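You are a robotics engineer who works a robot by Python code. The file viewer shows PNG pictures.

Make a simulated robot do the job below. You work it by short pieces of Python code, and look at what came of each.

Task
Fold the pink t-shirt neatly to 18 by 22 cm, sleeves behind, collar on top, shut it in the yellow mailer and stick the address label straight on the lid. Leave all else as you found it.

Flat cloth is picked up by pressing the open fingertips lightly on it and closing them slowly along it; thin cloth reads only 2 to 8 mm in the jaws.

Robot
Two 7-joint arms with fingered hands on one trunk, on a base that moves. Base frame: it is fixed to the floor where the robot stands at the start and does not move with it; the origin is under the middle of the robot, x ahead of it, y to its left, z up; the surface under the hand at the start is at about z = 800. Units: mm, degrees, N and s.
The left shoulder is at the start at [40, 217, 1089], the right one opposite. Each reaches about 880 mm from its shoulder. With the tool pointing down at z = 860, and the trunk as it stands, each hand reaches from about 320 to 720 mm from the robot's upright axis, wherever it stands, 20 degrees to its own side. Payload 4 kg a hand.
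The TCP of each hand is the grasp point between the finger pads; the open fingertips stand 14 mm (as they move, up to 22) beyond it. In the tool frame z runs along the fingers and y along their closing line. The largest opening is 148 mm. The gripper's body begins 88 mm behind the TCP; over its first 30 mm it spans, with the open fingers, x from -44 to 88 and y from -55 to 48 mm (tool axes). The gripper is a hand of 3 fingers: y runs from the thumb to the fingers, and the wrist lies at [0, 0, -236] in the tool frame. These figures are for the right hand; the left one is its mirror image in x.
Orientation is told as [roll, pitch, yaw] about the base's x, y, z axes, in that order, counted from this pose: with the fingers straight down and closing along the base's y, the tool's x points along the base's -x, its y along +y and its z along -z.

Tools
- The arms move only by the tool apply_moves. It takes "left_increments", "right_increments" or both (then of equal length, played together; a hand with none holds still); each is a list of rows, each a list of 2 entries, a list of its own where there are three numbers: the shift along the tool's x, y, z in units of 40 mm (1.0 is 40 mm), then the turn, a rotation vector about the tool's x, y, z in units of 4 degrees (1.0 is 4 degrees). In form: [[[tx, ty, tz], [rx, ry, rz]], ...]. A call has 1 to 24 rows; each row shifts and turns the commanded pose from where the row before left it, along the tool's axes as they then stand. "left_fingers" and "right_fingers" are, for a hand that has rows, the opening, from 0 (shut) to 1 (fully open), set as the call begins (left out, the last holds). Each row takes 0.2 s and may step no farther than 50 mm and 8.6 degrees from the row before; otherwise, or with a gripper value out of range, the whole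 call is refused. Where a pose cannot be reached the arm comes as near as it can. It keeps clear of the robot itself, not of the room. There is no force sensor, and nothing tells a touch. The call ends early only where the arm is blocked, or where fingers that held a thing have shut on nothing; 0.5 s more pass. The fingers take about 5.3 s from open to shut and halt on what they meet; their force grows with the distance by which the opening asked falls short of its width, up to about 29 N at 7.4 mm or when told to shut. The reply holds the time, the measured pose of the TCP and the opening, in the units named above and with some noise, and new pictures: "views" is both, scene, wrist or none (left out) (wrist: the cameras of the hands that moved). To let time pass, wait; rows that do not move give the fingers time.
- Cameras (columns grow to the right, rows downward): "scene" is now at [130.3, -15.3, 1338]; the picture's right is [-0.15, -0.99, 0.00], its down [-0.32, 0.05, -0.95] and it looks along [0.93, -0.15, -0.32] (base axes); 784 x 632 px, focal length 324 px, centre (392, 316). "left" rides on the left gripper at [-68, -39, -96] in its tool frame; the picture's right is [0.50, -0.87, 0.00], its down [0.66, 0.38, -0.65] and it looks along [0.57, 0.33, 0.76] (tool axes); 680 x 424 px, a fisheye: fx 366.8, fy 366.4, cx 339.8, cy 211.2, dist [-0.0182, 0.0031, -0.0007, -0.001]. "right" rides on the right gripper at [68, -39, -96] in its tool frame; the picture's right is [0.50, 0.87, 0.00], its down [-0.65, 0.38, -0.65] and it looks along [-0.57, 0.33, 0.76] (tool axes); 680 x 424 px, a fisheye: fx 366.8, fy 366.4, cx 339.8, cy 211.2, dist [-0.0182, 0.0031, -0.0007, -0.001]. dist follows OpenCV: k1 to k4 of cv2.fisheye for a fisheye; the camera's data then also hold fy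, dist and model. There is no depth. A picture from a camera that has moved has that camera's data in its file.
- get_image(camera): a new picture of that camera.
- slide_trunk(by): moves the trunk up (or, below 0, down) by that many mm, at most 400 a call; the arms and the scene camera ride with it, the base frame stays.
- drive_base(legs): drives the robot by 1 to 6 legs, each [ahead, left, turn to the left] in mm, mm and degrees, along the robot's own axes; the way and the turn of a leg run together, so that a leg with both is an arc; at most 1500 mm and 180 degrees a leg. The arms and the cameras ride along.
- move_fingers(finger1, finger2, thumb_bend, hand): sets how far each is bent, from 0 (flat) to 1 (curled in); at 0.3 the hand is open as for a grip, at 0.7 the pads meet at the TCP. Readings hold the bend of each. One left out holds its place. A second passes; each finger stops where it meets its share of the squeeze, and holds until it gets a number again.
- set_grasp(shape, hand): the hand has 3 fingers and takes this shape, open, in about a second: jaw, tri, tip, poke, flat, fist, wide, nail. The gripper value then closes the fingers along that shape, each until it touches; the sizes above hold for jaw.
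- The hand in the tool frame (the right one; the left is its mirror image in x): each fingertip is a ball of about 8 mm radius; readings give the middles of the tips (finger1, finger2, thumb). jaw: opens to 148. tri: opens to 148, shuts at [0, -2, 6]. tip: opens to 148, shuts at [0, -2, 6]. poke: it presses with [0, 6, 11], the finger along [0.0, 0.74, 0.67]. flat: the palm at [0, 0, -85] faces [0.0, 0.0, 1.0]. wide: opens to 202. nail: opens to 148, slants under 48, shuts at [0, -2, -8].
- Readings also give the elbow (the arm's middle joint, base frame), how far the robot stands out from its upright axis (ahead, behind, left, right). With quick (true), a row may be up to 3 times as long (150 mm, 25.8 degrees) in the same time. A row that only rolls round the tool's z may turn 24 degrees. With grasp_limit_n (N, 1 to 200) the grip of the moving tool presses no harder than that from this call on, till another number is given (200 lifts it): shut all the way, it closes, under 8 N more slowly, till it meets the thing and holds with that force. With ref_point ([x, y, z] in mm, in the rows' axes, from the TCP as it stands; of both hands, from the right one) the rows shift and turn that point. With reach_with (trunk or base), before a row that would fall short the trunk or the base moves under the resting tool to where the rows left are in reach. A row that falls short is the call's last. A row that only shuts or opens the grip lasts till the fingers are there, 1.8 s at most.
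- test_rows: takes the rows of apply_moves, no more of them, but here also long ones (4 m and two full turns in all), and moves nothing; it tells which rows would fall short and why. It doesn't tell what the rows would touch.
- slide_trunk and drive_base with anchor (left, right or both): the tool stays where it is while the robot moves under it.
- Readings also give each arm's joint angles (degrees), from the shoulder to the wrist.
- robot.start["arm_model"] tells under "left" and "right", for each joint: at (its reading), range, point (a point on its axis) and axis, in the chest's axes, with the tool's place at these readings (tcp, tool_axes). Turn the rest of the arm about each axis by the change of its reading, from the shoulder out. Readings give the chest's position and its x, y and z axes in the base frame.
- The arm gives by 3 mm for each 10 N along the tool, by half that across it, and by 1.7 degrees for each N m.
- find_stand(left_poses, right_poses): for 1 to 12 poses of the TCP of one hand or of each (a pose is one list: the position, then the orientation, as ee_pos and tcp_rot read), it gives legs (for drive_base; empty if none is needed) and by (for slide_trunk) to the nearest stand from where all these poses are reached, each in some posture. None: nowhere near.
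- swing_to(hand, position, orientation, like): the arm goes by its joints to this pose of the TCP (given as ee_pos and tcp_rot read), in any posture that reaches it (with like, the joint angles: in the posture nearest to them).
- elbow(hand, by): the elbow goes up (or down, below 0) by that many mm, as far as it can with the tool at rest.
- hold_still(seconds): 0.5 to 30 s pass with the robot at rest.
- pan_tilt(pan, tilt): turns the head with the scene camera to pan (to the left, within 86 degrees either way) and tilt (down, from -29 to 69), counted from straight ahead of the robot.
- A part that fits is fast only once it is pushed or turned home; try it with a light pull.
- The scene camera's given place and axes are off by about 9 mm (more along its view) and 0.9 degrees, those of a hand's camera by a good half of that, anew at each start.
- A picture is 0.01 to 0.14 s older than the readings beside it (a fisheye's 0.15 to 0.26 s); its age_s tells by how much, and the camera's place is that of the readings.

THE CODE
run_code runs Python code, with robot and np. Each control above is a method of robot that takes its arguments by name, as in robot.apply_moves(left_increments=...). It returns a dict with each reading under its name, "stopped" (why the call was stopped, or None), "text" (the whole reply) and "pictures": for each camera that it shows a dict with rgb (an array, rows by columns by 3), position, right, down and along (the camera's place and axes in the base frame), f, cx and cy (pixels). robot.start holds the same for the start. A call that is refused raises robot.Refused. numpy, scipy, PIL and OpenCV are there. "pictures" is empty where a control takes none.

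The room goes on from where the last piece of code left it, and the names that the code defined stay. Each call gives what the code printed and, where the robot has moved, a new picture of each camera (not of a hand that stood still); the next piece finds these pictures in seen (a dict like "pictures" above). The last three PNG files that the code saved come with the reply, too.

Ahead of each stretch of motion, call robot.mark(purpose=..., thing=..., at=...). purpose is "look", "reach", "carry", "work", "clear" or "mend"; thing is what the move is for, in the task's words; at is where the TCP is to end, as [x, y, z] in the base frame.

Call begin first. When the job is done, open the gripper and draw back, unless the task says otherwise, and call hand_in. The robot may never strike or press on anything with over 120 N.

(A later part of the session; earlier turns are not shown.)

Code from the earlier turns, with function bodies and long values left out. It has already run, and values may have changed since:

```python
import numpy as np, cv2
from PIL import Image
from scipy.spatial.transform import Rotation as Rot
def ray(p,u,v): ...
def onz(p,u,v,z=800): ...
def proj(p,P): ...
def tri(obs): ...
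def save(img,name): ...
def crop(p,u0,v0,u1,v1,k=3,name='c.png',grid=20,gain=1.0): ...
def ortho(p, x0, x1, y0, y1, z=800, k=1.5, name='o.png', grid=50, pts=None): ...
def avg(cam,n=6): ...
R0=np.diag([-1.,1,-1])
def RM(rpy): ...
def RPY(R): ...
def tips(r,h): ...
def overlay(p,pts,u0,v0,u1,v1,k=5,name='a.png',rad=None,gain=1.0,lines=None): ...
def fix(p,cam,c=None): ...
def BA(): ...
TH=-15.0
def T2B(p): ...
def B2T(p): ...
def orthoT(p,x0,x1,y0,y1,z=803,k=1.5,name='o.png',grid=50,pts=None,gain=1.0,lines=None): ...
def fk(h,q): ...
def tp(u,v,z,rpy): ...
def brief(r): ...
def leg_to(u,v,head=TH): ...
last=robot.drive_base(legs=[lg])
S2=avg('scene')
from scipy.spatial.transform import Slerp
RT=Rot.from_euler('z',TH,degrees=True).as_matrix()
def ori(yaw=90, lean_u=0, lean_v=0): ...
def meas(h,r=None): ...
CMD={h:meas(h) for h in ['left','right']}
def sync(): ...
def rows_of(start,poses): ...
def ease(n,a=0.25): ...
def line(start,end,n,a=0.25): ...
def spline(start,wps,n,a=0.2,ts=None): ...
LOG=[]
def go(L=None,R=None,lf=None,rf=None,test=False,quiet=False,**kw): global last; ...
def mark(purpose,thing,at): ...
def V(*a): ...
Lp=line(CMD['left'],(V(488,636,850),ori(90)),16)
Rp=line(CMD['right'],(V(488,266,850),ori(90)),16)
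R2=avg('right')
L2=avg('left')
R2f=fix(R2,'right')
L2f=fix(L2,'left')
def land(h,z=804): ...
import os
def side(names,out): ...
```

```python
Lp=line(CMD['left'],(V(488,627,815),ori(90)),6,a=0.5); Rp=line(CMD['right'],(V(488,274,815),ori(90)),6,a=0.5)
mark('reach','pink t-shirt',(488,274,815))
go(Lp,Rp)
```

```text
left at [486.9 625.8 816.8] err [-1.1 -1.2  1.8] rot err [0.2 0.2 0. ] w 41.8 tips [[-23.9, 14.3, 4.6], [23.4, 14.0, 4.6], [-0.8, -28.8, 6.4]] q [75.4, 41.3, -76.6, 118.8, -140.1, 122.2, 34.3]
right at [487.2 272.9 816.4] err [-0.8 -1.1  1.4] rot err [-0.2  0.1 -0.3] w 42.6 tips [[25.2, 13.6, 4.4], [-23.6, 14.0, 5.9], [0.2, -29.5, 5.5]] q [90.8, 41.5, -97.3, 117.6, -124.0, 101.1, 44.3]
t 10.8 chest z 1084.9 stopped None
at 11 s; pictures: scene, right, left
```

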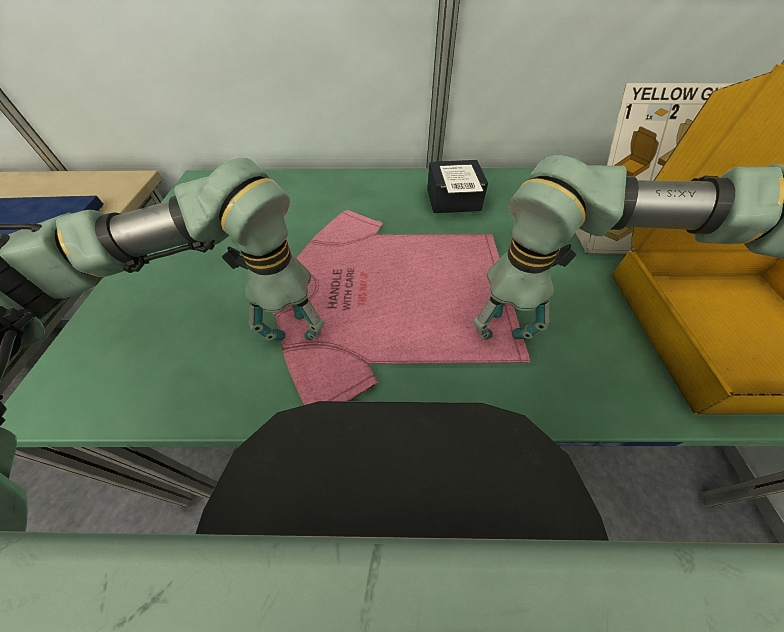

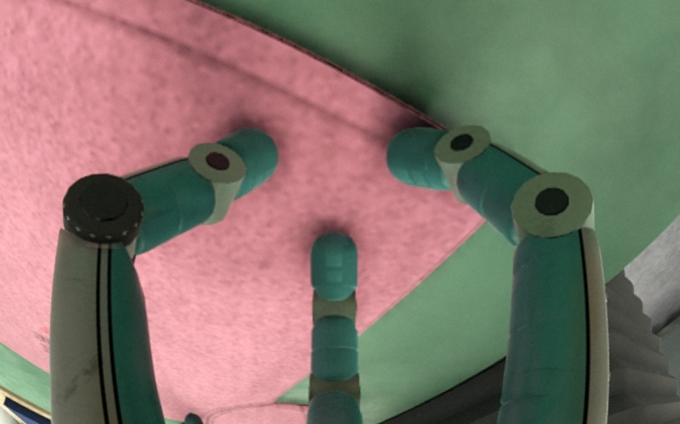

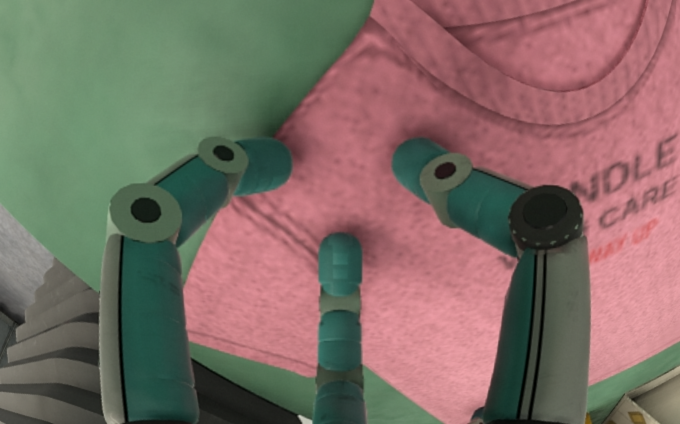

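```python
R3=avg('right'); L3=avg('left'); R3f=fix(R3,'right'); L3f=fix(L3,'left')
def hp(a,s=6):
    g=a.astype(np.float32).mean(2); return cv2.GaussianBlur(g,(0,0),1.0)-cv2.GaussianBlur(g,(0,0),s)
def ncc(a,b): a=a-a.mean(); b=b-b.mean(); return (a*b).sum()/np.sqrt((a*a).sum()*(b*b).sum())
def sweep(p,q,box,zs,k=3):
    return [(z,round(float(ncc(hp(orthoT(p,*box,z=z,k=k,name=None,grid=0)),hp(orthoT(q,*box,z=z,k=k,name=None,grid=0)))),2)) for z in zs]
print(sweep(R2f,R3f,(485,545,236,262),range(796,812)))
print(sweep(L2f,L3f,(530,575,625,665),range(796,812)))
```

```text
[(796, 0.87), (797, 0.88), (798, 0.88), (799, 0.89), (800, 0.89), (801, 0.89), (802, 0.9), (803, 0.9), (804, 0.91), (805, 0.91), (806, 0.92), (807, 0.92), (808, 0.93), (809, 0.93), (810, 0.92), (811, 0.91)]
[(796, 0.43), (797, 0.45), (798, 0.47), (799, 0.49), (800, 0.51), (801, 0.54), (802, 0.56), (803, 0.59), (804, 0.61), (805, 0.63), (806, 0.65), (807, 0.67), (808, 0.69), (809, 0.71), (810, 0.72), (811, 0.73)]
at 11 s; pictures: none, as the robot has not moved
```

```python
Lp=line(CMD['left'],(V(488,627,811),ori(90)),2,a=0); Rp=line(CMD['right'],(V(488,274,811),ori(90)),2,a=0)
go(Lp,Rp)
```

```text
left at [487.  625.6 815.9] err [-1.  -1.4  4.9] rot err [-0.  -0.2  0. ] w 42.2 tips [[-23.9, 14.3, 4.6], [23.4, 14.0, 4.6], [-0.8, -28.8, 6.4]] q [75.1, 41.4, -76.5, 118.8, -140.4, 121.8, 34.5]
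right at [487.3 273.1 816. ] err [-0.7 -0.9  5. ] rot err [-0.1  0.  -0.3] w 40.9 tips [[25.0, 13.7, 6.1], [-23.7, 14.4, 5.7], [0.0, -28.1, 5.5]] q [90.7, 41.4, -97.3, 117.3, -124.0, 100.9, 44.2]
t 11.8 chest z 1085.0 stopped None
at 12 s; pictures: scene
```

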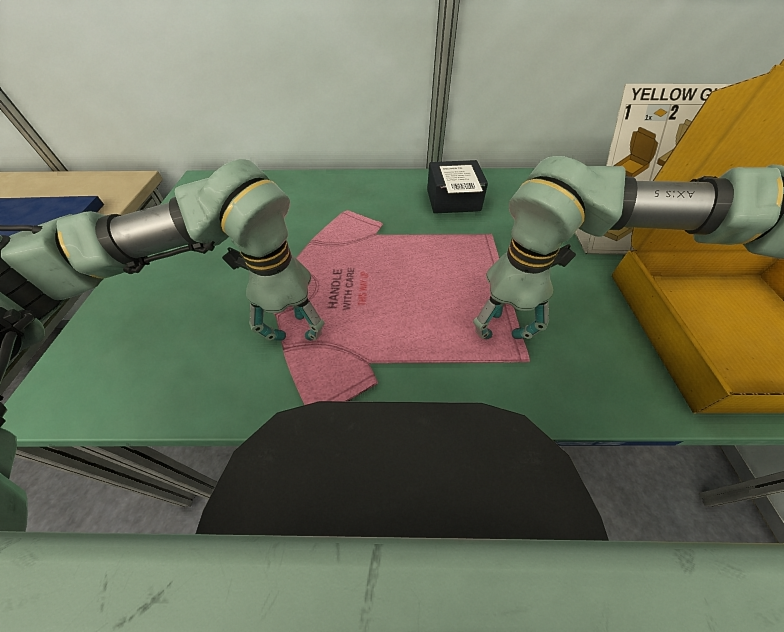

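```python
def hold(h,n): return [CMD[h]]*n
Lp=[(V(488,627,813),ori(90))]*9; Rp=[(V(488,274,813),ori(90))]*9
mark('work','pink t-shirt',(488,274,815))
go(Lp,Rp,lf=0,rf=0)
def pics(n=3):
    global Sx,Lx,Rx
    Sx,Lx,Rx=[fix(avg(c,n),c) for c in ('scene','left','right')]
pics()
crop(Lx,170,60,510,330,k=2,name='t1.png');crop(Rx,170,60,510,330,k=2,name='t2.png');side(['t1.png','t2.png'],'a.png')
```

```text
left at [487.2 625.1 816.4] err [-0.8 -1.9  3.4] rot err [ 0.1 -0.1 -0. ] w 3.2 tips [[-5.9, 5.7, 5.4], [9.5, 6.5, 2.9], [-0.1, -7.3, 5.7]] q [75.3, 41.3, -76.5, 118.9, -140.3, 121.9, 34.5]
right at [487.6 273.4 816.8] err [-0.4 -0.6  3.8] rot err [ 0.  -0.2  0.3] w 0.0 tips [[7.8, 6.9, 6.2], [-8.0, 6.3, 4.5], [0.1, -5.7, 6.1]] q [90.8, 41.5, -97.2, 117.7, -124.1, 100.8, 44.0]
t 14.2 chest z 1084.9 stopped None
at 16 s; pictures: scene, right, left, a.png
```

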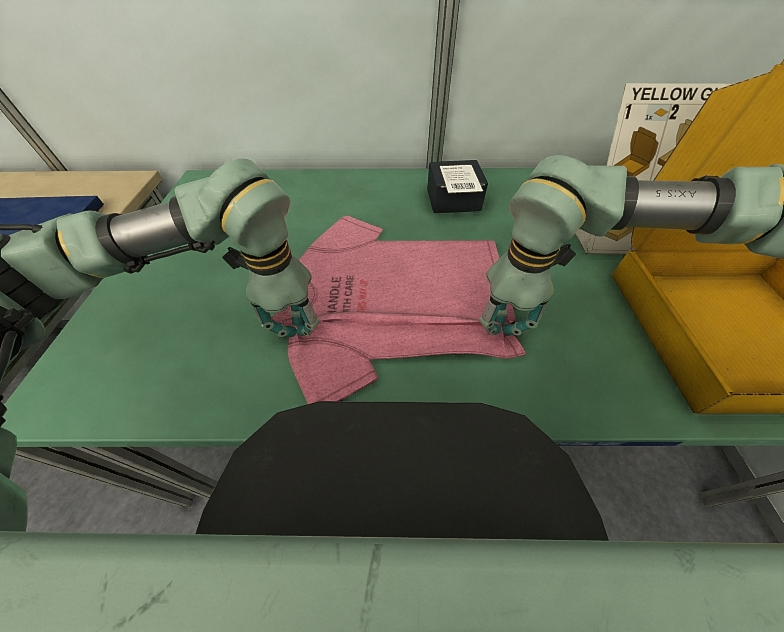

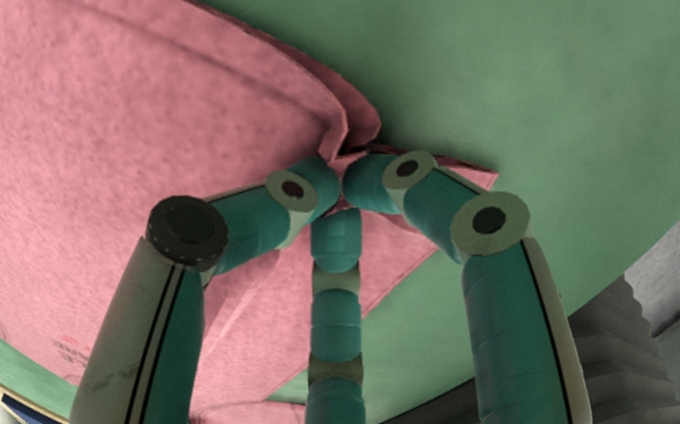

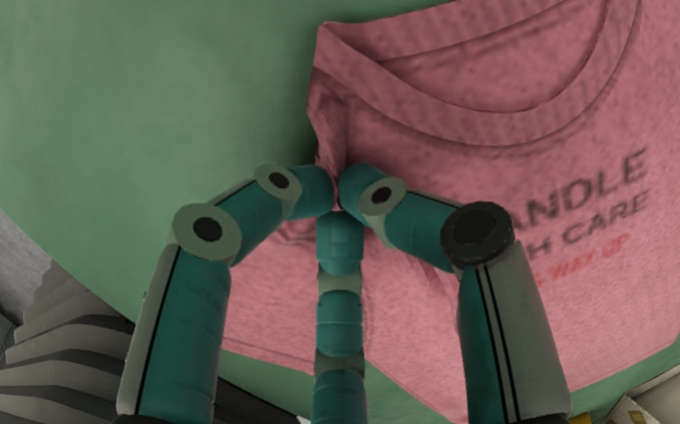

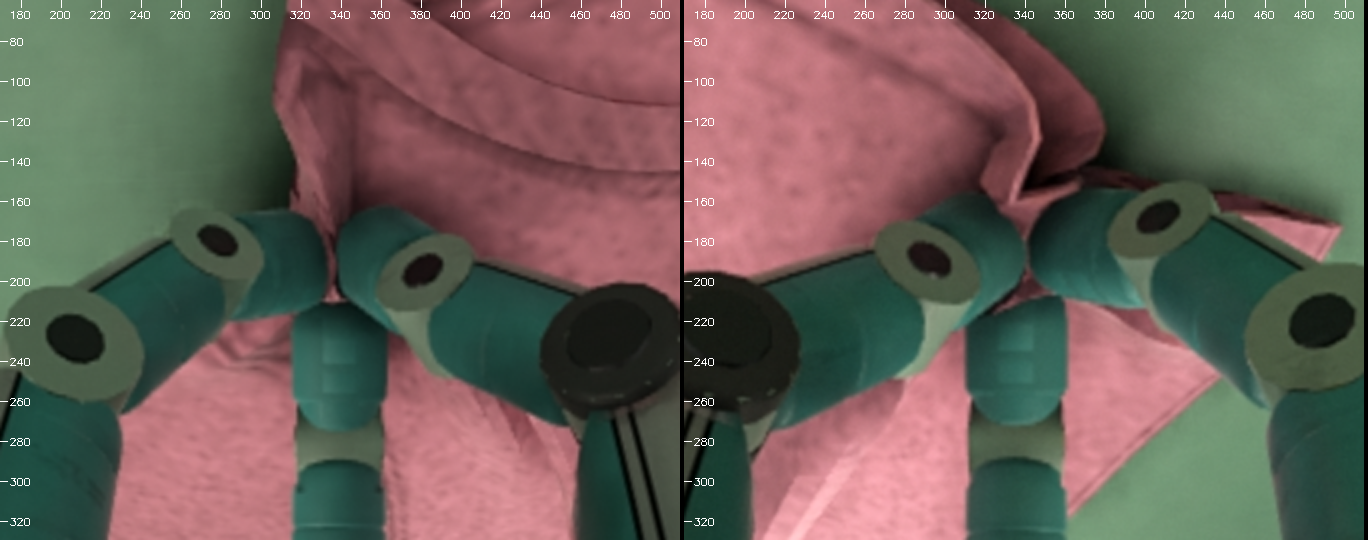

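```python
Lp=line(CMD['left'],(V(480,624,890),ori(90)),7,a=0.4); Rp=line(CMD['right'],(V(480,277,890),ori(90)),7,a=0.4)
mark('work','pink t-shirt',(480,277,890))
go(Lp,Rp)
pics()
crop(Sx,230,190,570,420,k=4,name='a.png')
```

```text
left at [478.7 622.5 891.5] err [-1.3 -1.5  1.5] rot err [0.1 0.1 0. ] w 3.0 tips [[-5.9, 5.7, 5.4], [9.5, 6.5, 2.9], [-0.1, -7.3, 5.7]] q [84.7, 40.9, -74.0, 120.5, -133.7, 129.1, 33.8]
right at [479.4 275.7 891. ] err [-0.6 -1.3  1. ] rot err [-0.1 -0.   0.2] w 0.0 tips [[7.8, 6.9, 6.2], [-8.0, 6.3, 4.5], [-0.3, -5.6, 6.8]] q [99.3, 41.7, -93.6, 119.2, -117.5, 107.9, 41.7]
t 18.8 chest z 1084.9 stopped None
at 21 s; pictures: scene, right, left, a.png
```

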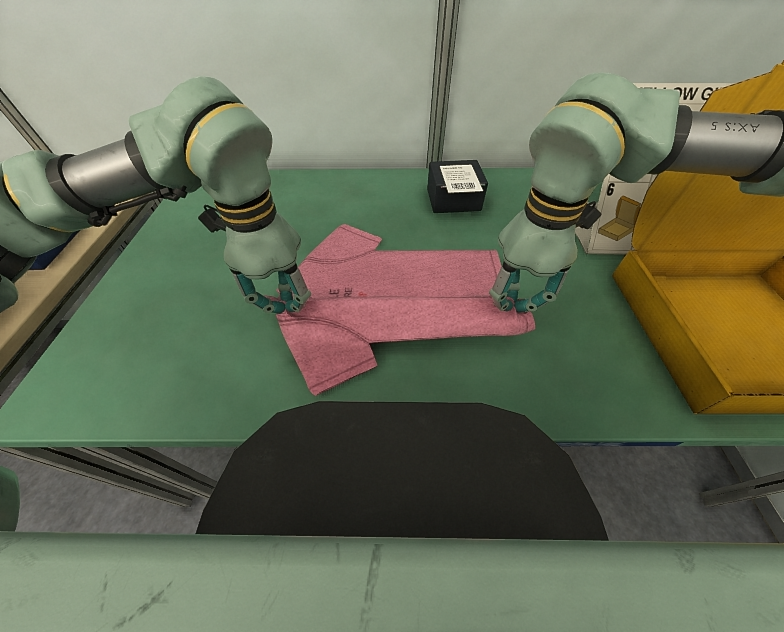

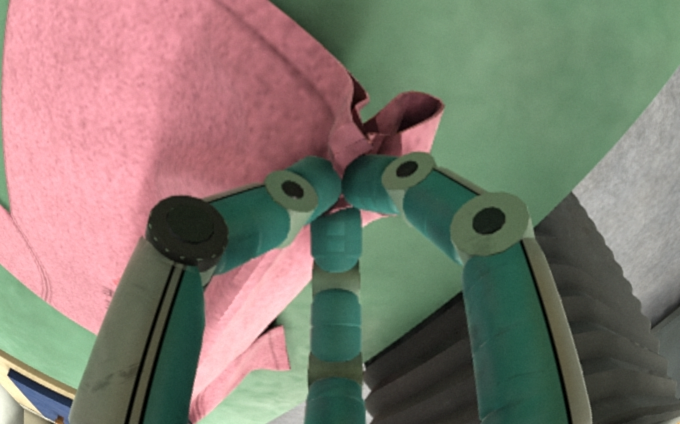

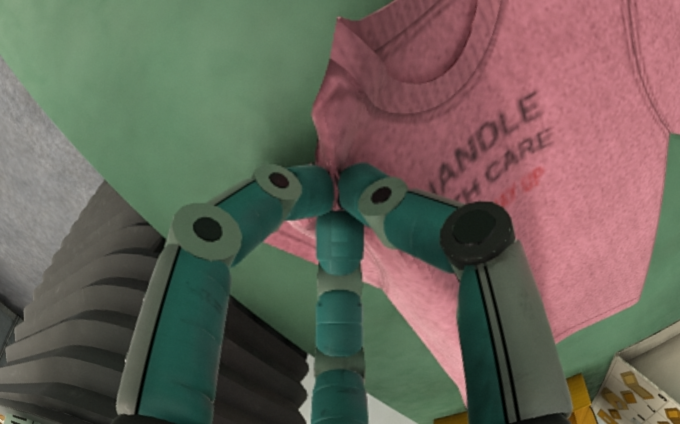

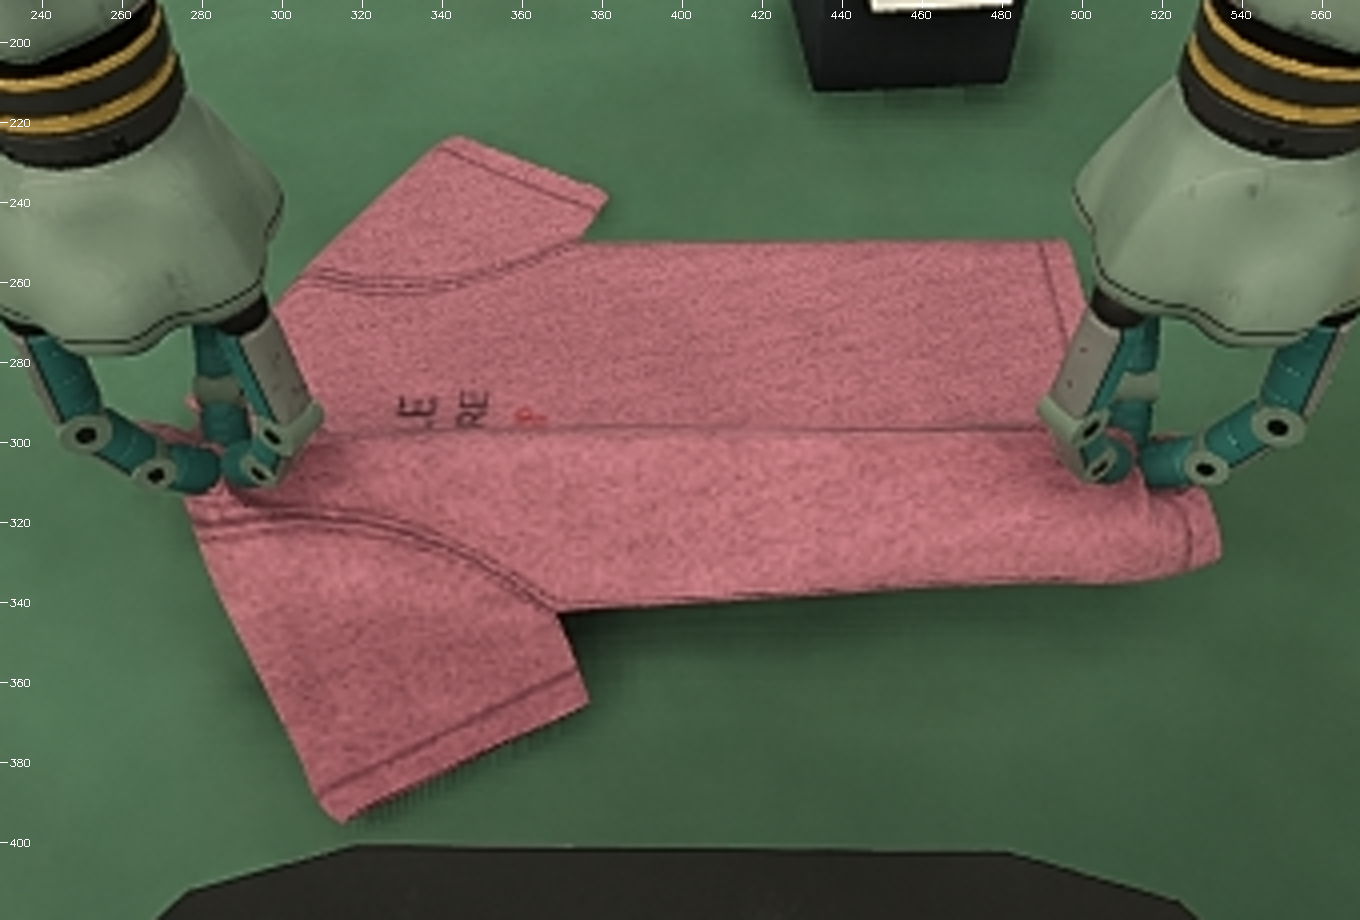

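```python
def pair(wps,vl,vr,n,a=0.25,ts=None):
    L=spline(CMD['left'],[(V(u,vl,z),ori(90,lu)) for u,z,lu in wps],n,a,ts)
    R=spline(CMD['right'],[(V(u,vr,z),ori(90,lu)) for u,z,lu in wps],n,a,ts)
    return L,R
for wps in ([(420,1020,0),(350,1180,0)],[(420,1020,8),(350,1180,20)]):
    Lp,Rp=pair(wps,624,277,18); go(Lp,Rp,test=True)
crop(Lx,560,330,680,424,k=8,name='a.png')
```

```text
left_increments max step 21.540478698602506 1.2722218725854067e-14
right_increments max step 21.540478698602506 1.2722218725854067e-14
every row is in reach
left fingertips at the last pose, as now bent (base frame): [[493.0, 518.0, 1176.0], [490.0, 504.0, 1179.0], [504.0, 509.0, 1176.0]]
right fingertips at the last pose, as now bent (base frame): [[399.0, 170.0, 1175.0], [404.0, 185.0, 1176.0], [414.0, 174.0, 1174.0]]
left_increments max step 21.97661947259806 1.4586982033054712
right_increments max step 21.97661947259806 1.4586982033054712
every row is in reach
left fingertips at the last pose, as now bent (base frame): [[496.0, 518.0, 1174.0], [491.0, 503.0, 1177.0], [506.0, 509.0, 1178.0]]
right fingertips at the last pose, as now bent (base frame): [[401.0, 169.0, 1173.0], [406.0, 184.0, 1174.0], [416.0, 173.0, 1176.0]]
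at 21 s; pictures: scene, a.png
```

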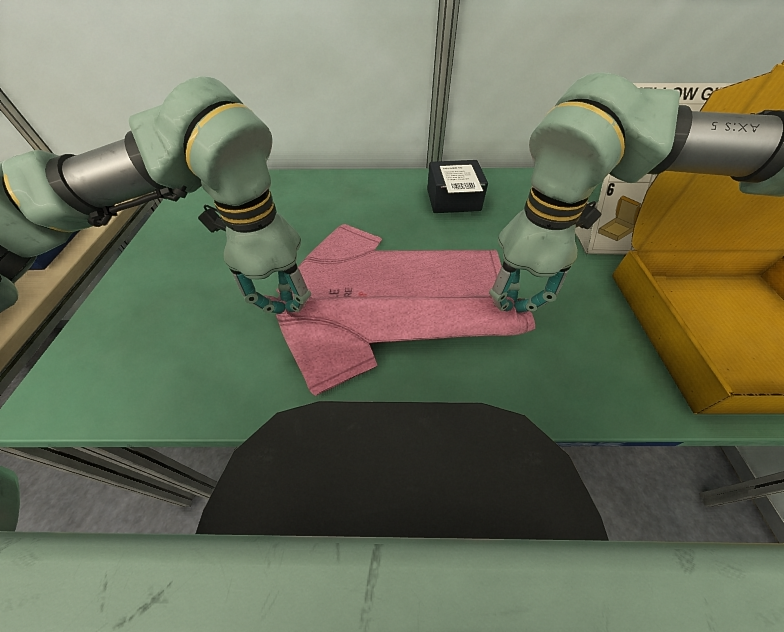

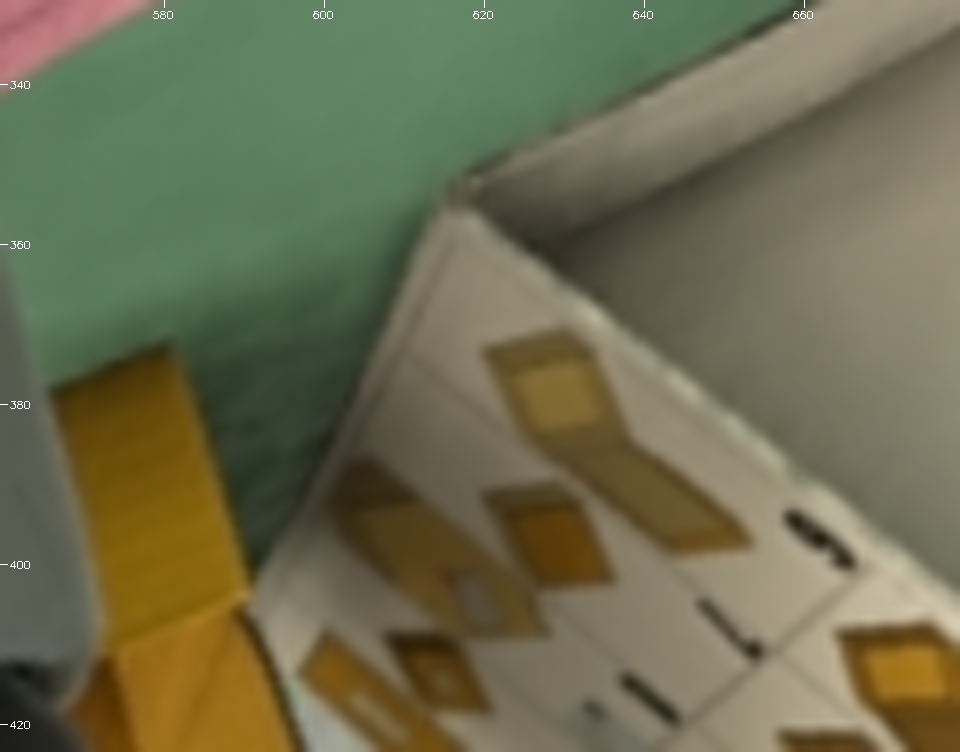

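```python
Lp,Rp=pair([(420,1020,0),(350,1180,0)],624,277,18)
mark('work','pink t-shirt',(350,277,1180))
go(Lp,Rp)
```

```text
left at [ 348.8  622.3 1181.5] err [-1.2 -1.7  1.5] rot err [ 0.1 -0.   0. ] w 3.0 tips [[-5.9, 5.7, 5.4], [9.5, 6.5, 2.9], [-0.1, -7.3, 5.7]] q [132.1, 38.6, -74.3, 112.6, -97.3, 144.3, 32.3]
right at [ 348.9  275.8 1180.7] err [-1.1 -1.2  0.7] rot err [-0.1 -0.   0.2] w 0.0 tips [[7.8, 6.9, 6.2], [-8.0, 6.3, 4.5], [-0.3, -5.6, 6.8]] q [135.9, 39.7, -80.4, 112.1, -93.9, 139.6, 29.5]
t 25.2 chest z 1087.9 stopped None
at 25 s; pictures: scene, right, left
```

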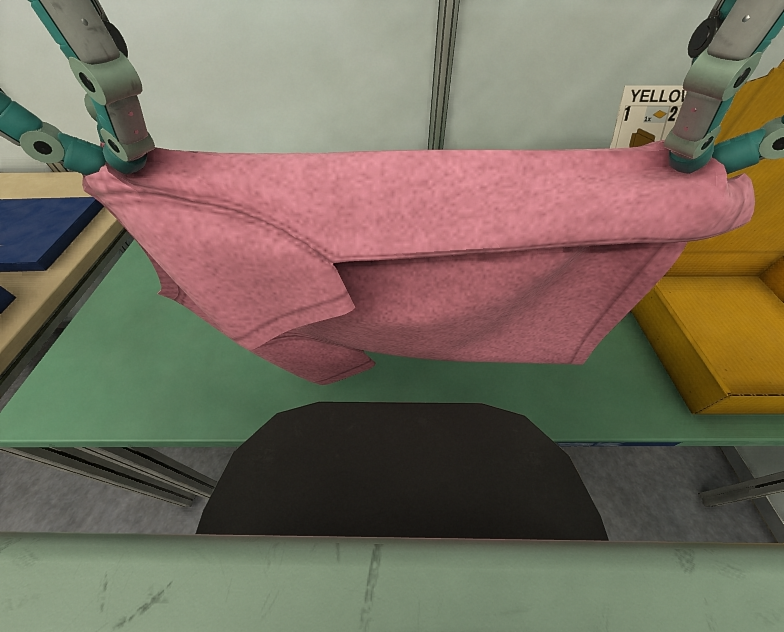

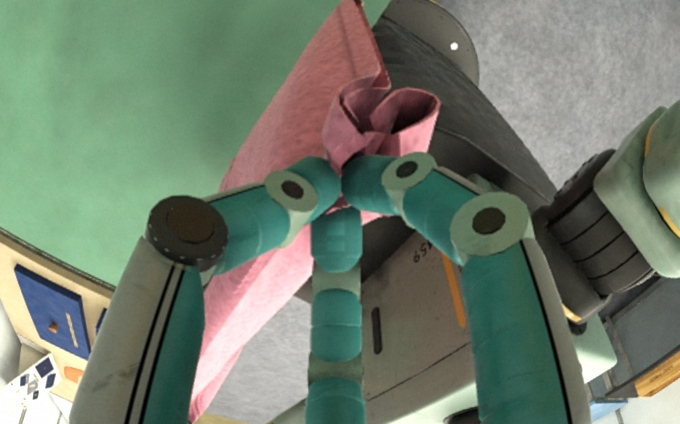

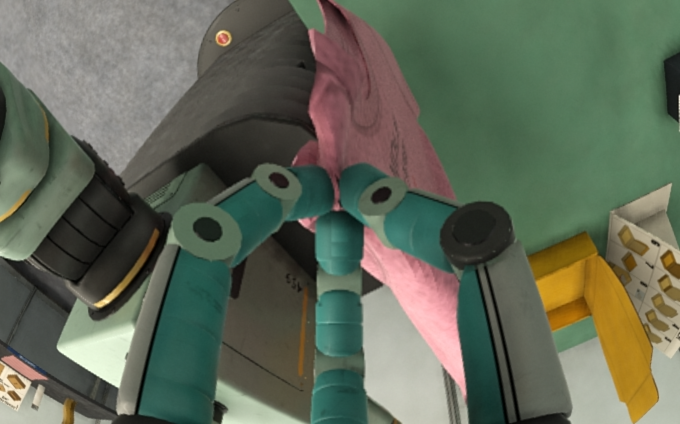

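```python
pics()
def onu(p,uu,vv,u):
    d=B2T(ray(p,uu,vv)); o=B2T(p['position']); return o+d*(u-o[0])/d[0]
def onv(p,uu,vv,v):
    d=B2T(ray(p,uu,vv)); o=B2T(p['position']); return o+d*(v-o[1])/d[1]
def onzT(p,uu,vv,z): return B2T(onz(p,uu,vv,z))
for u in (340,355,370,385): print(u,onu(Sx,323,384,u),onu(Sx,586,363,u),onu(Sx,252,349,u))
print(onv(Sx,323,384,572),onv(Sx,586,363,245))
crop(Lx,520,160,680,424,k=5,name='a.png')
```

```text
340 [340.  547.  894.3] [340.  240.3 943.8] [340.  607.8 976.6]
355 [355.  554.3 864.2] [355.  222.7 917.7] [355.  620.  953.1]
370 [370.  561.7 834. ] [370.  205.2 891.5] [370.  632.3 929.6]
385 [385.  569.  803.9] [385.  187.7 865.4] [385.  644.6 906.1]
[391.1 572.  791.6] [335.9 245.  950.9]
at 26 s; pictures: a.png
```

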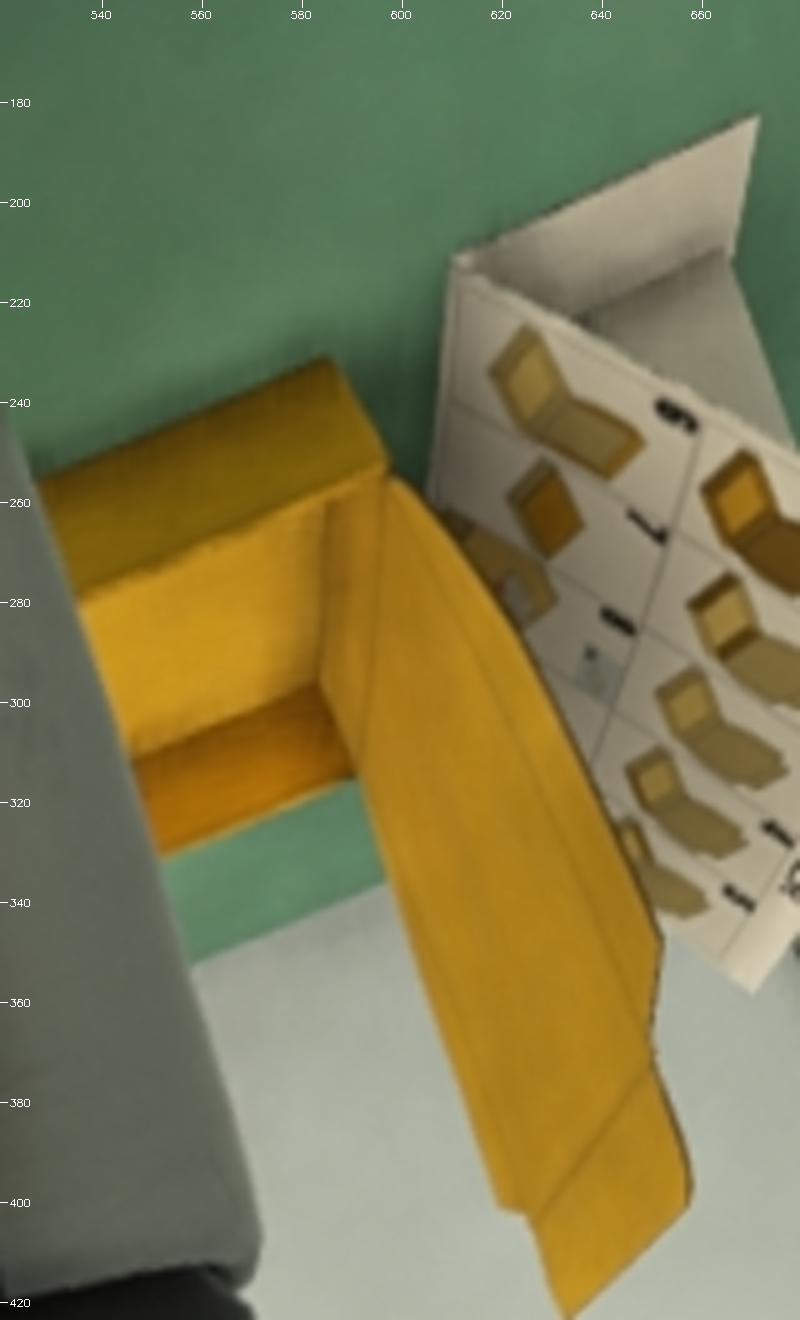

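```python
Lp,Rp=pair([(338,1156,0),(400,1122,0),(550,985,0),(700,850,0)],624,277,24,a=0.15)
t=go(Lp,Rp,test=True)
if 'every row is in reach' in t['text']:
    mark('work','pink t-shirt',(700,277,850))
    go(Lp,Rp)
    pics(); orthoT(Sx,300,800,180,740,k=2,name='a.png')
```

```text
left_increments max step 28.630047892320313 1.2722218725854067e-14
right_increments max step 28.630047892320313 1.2722218725854067e-14
every row is in reach
left fingertips at the last pose, as now bent (base frame): [[832.0, 428.0, 846.0], [828.0, 413.0, 849.0], [843.0, 419.0, 846.0]]
right fingertips at the last pose, as now bent (base frame): [[738.0, 80.0, 845.0], [743.0, 95.0, 846.0], [752.0, 84.0, 844.0]]
left at [698.8 622.7 851.3] err [-1.2 -1.3  1.3] rot err [0.1 0.1 0. ] w 3.0 tips [[-5.9, 5.7, 5.4], [9.5, 6.5, 2.9], [-0.1, -7.3, 5.7]] q [92.7, 20.7, -95.9, 57.4, -118.7, 105.5, 4.0]
right at [699.8 276.2 851.1] err [-0.2 -0.8  1.1] rot err [-0.1 -0.   0.2] w 0.0 tips [[7.8, 6.9, 6.2], [-8.0, 6.3, 4.5], [-0.3, -5.6, 6.8]] q [94.2, 18.5, -99.9, 54.4, -114.1, 102.8, 2.1]
t 31.2 chest z 1087.9 stopped None
at 34 s; pictures: scene, right, left, a.png
```

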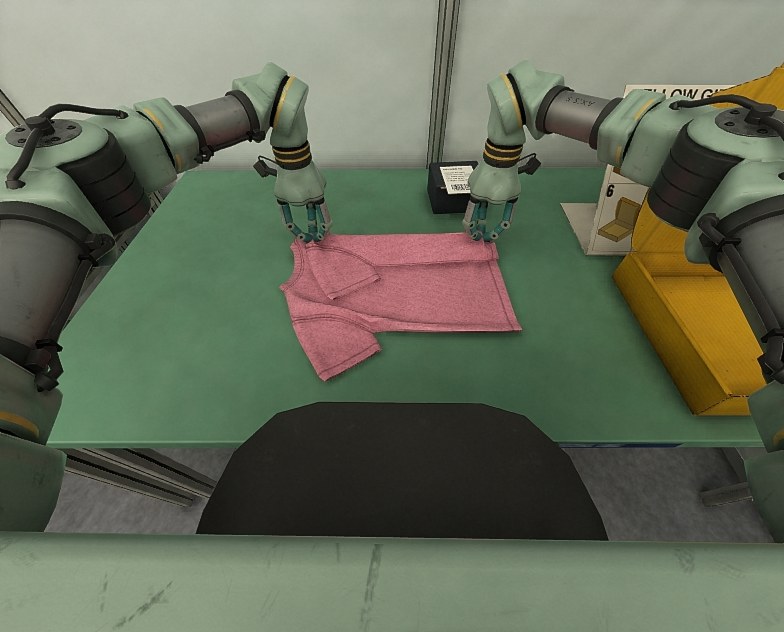

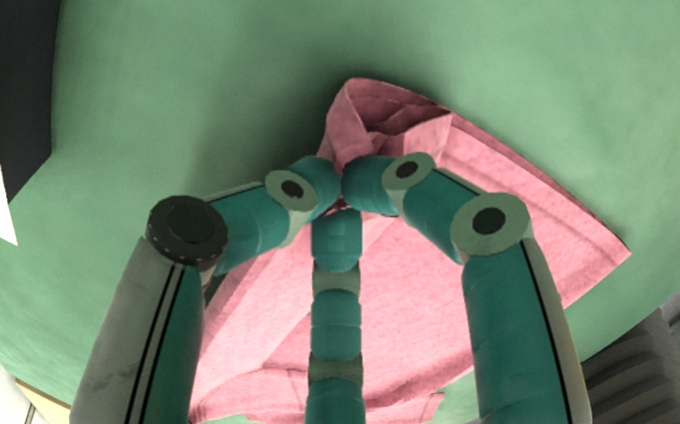

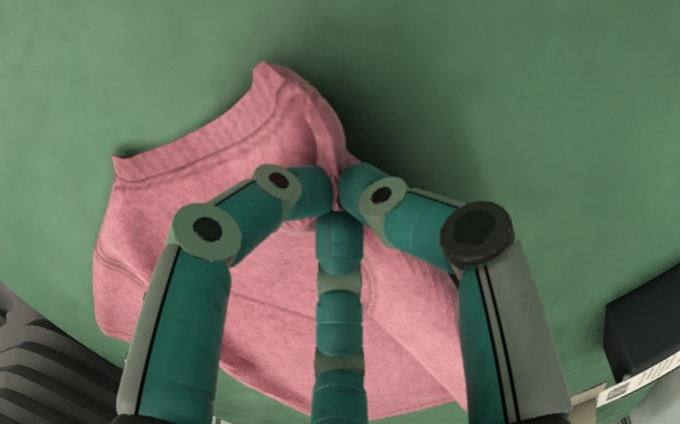

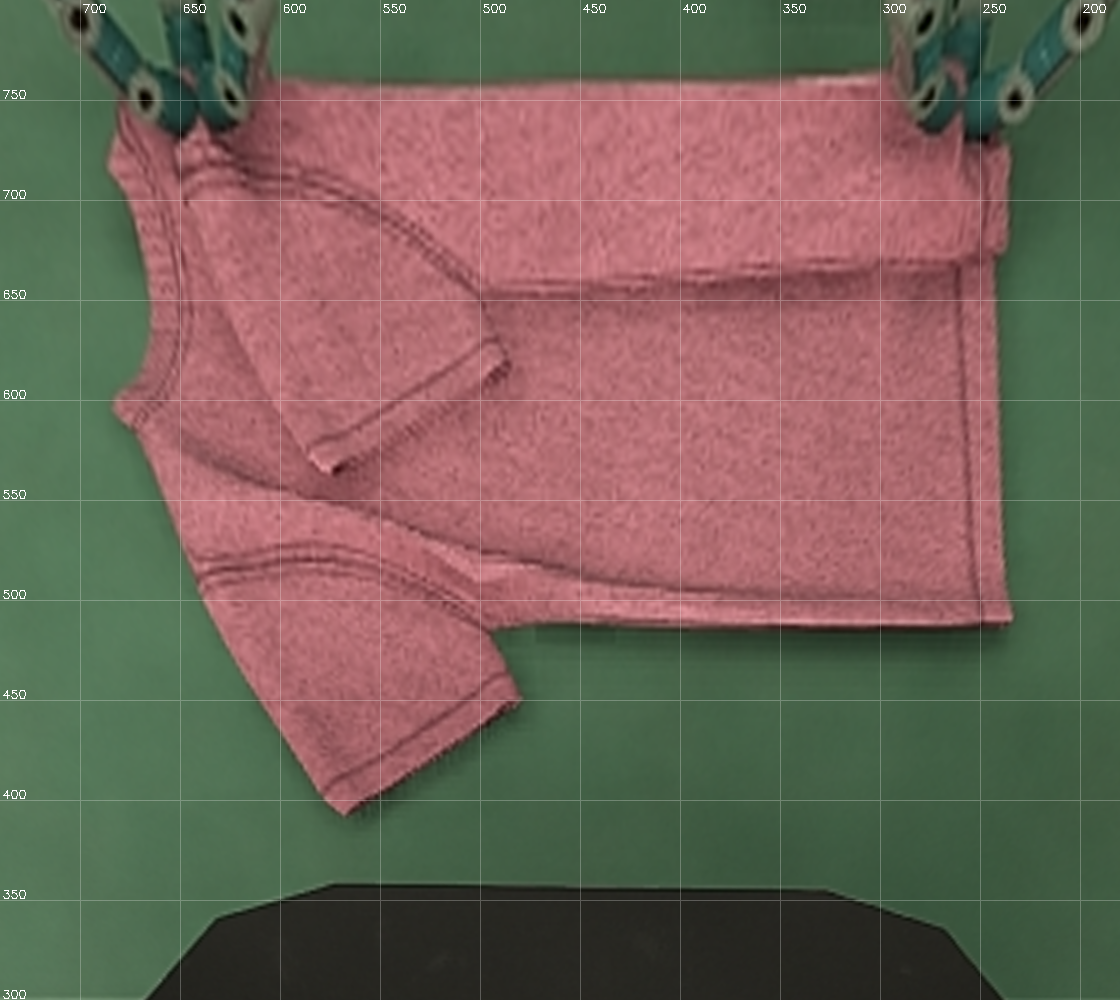

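```python
Lp,Rp=pair([(712,838,0),(721,822,0)],625,276,5,a=0.4)
t=go(Lp,Rp,test=True)
if 'every row is in reach' in t['text']:
    mark('work','pink t-shirt',(721,276,822))
    go(Lp,Rp)
    pics(); orthoT(Sx,350,800,180,740,k=2,name='a.png')
```

```text
left_increments max step 9.628190425797387 1.2722218725854067e-14
right_increments max step 9.628190425797387 1.2722218725854067e-14
every row is in reach
left fingertips at the last pose, as now bent (base frame): [[853.0, 424.0, 818.0], [849.0, 409.0, 821.0], [864.0, 414.0, 818.0]]
right fingertips at the last pose, as now bent (base frame): [[758.0, 73.0, 817.0], [763.0, 89.0, 818.0], [773.0, 78.0, 816.0]]
left at [720.1 623.9 824.1] err [-0.9 -1.1  2.1] rot err [0.1 0.1 0. ] w 3.0 tips [[-5.9, 5.7, 5.4], [9.5, 6.5, 2.9], [-0.1, -7.3, 5.7]] q [89.9, 16.3, -96.3, 46.4, -118.0, 102.8, -1.3]
right at [719.9 274.6 822.8] err [-1.1 -1.4  0.8] rot err [-0.1 -0.   0.2] w 0.0 tips [[7.8, 6.9, 6.2], [-8.0, 6.3, 4.5], [-0.3, -5.6, 6.8]] q [90.9, 14.0, -100.2, 43.1, -113.4, 100.6, -3.6]
t 38.8 chest z 1087.9 stopped None
at 39 s; pictures: scene, right, left, a.png
```

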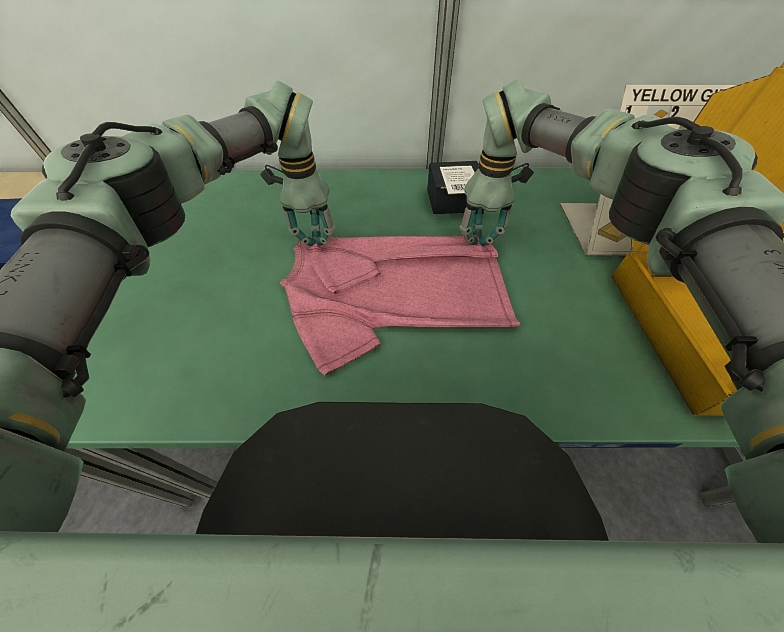

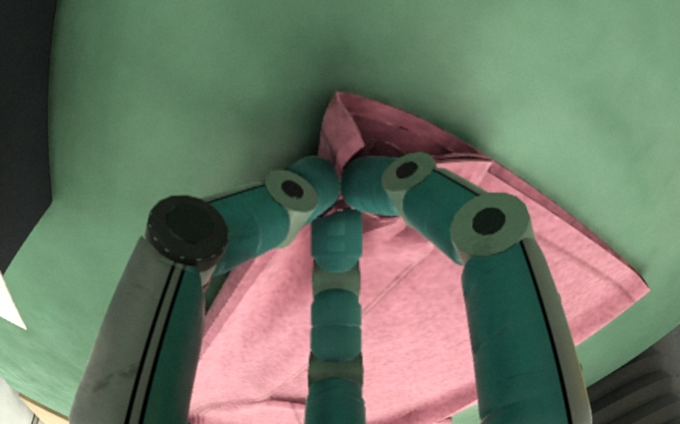

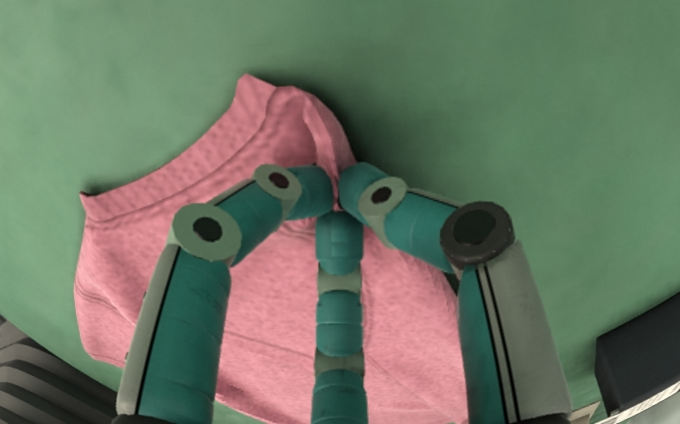

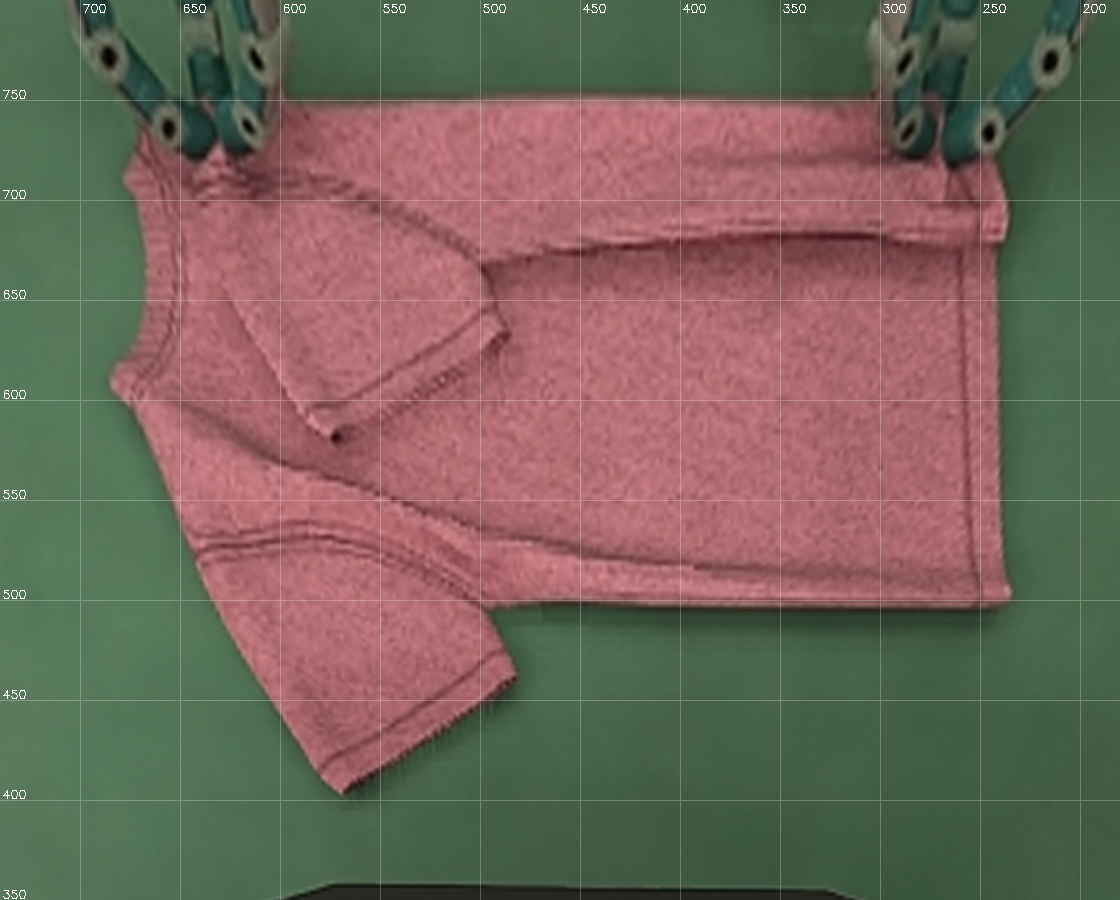

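```python
Lp,Rp=pair([(720,850,0),(690,900,0),(600,915,0)],625,276,10,a=0.3)
Lp=hold('left',4)+Lp; Rp=hold('right',4)+Rp
mark('clear','pink t-shirt',(600,276,915))
go(Lp,Rp,lf=0.25,rf=0.25)
pics(); orthoT(Sx,350,800,180,740,k=2,name='a.png')
```

```text
left at [598.7 624.1 916.5] err [-1.3 -0.9  1.5] rot err [0.1 0.1 0. ] w 38.4 tips [[-24.2, 14.5, 5.9], [23.1, 13.0, 5.4], [0.3, -26.1, 6.0]] q [99.1, 33.5, -92.3, 90.6, -119.9, 113.3, 20.7]
right at [598.7 274.6 915.9] err [-1.3 -1.4  0.9] rot err [-0.1 -0.   0.2] w 37.6 tips [[22.8, 14.5, 6.2], [-22.9, 13.5, 5.5], [-0.2, -25.9, 6.1]] q [102.3, 32.2, -97.7, 89.0, -114.5, 108.1, 20.4]
t 43.8 chest z 1087.9 stopped None
at 44 s; pictures: scene, right, left, a.png
```

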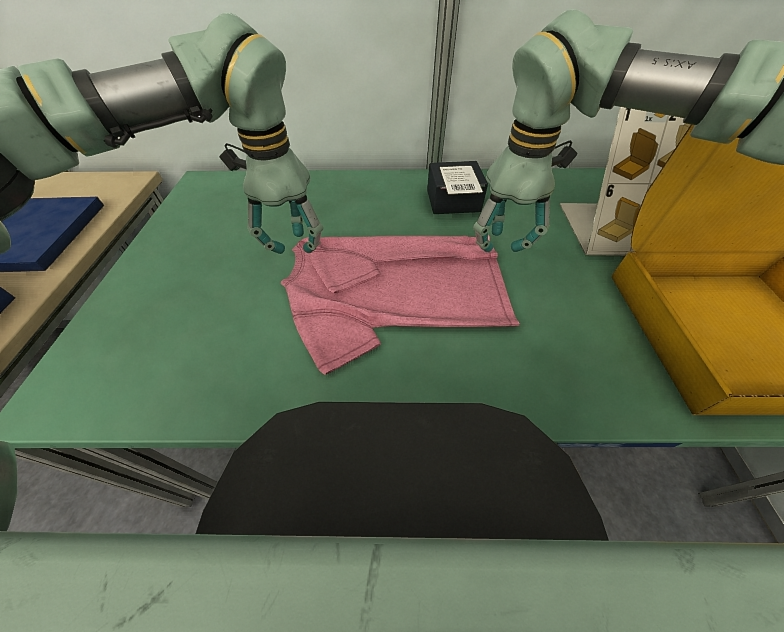

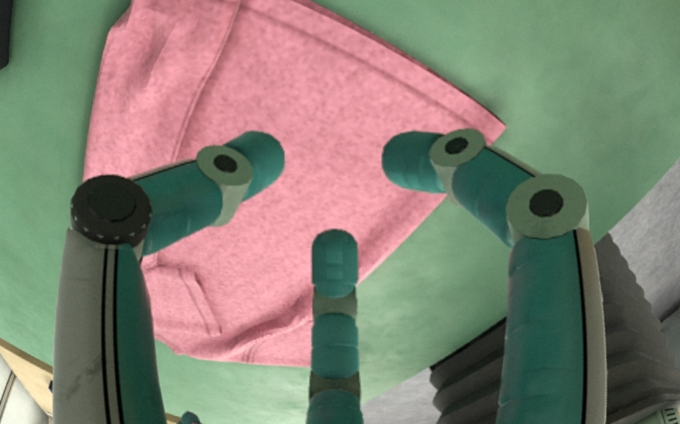

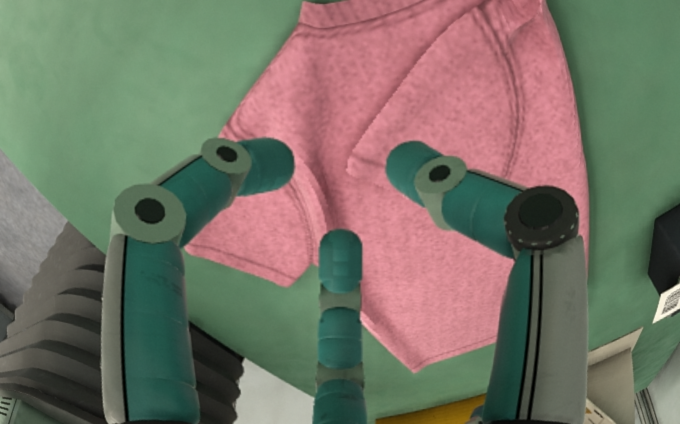

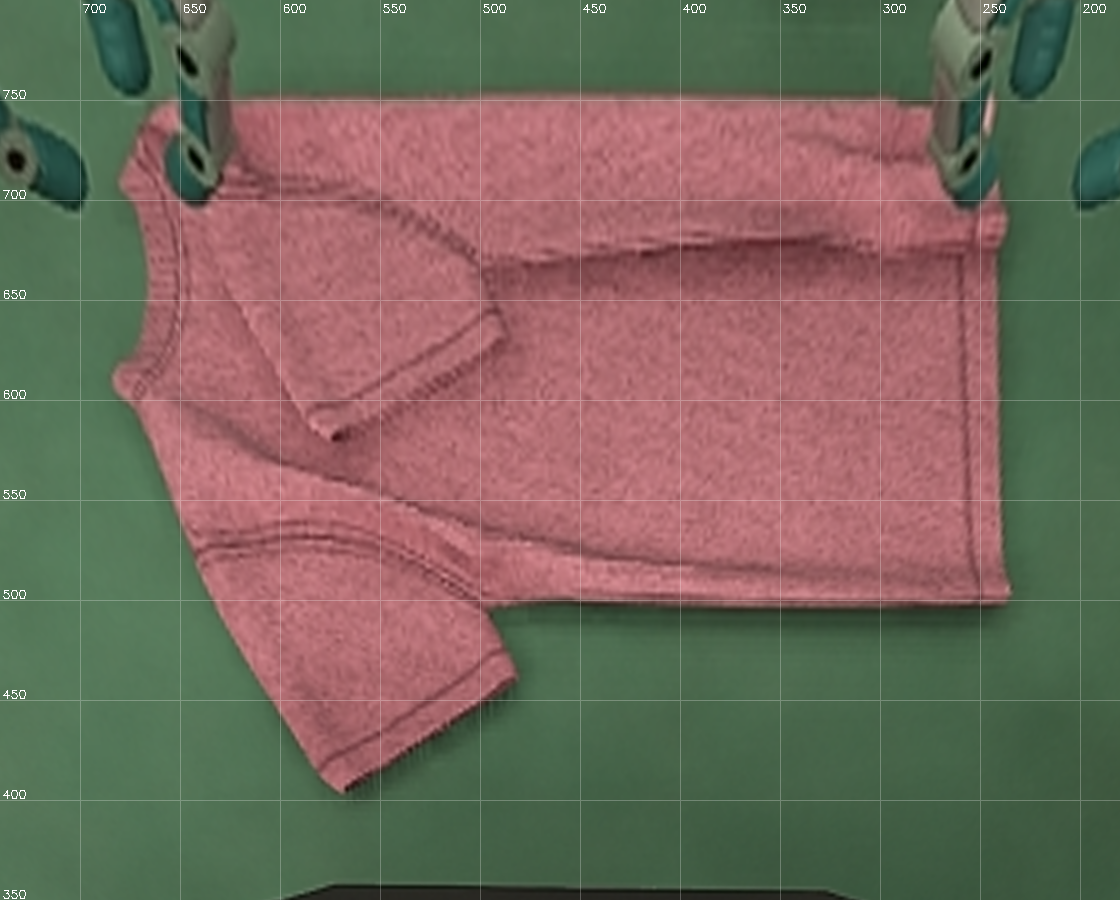

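```python
orthoT(Lx,380,780,440,720,z=806,k=2.4,name='t1.png',grid=20); orthoT(Rx,380,780,200,480,z=806,k=2.4,name='t2.png',grid=20); side(['t1.png','t2.png'],'a.png')
crop(Sx,265,220,535,390,k=5,name='b.png',gain=1.2)
```

```text
at 44 s; pictures: a.png, b.png
```

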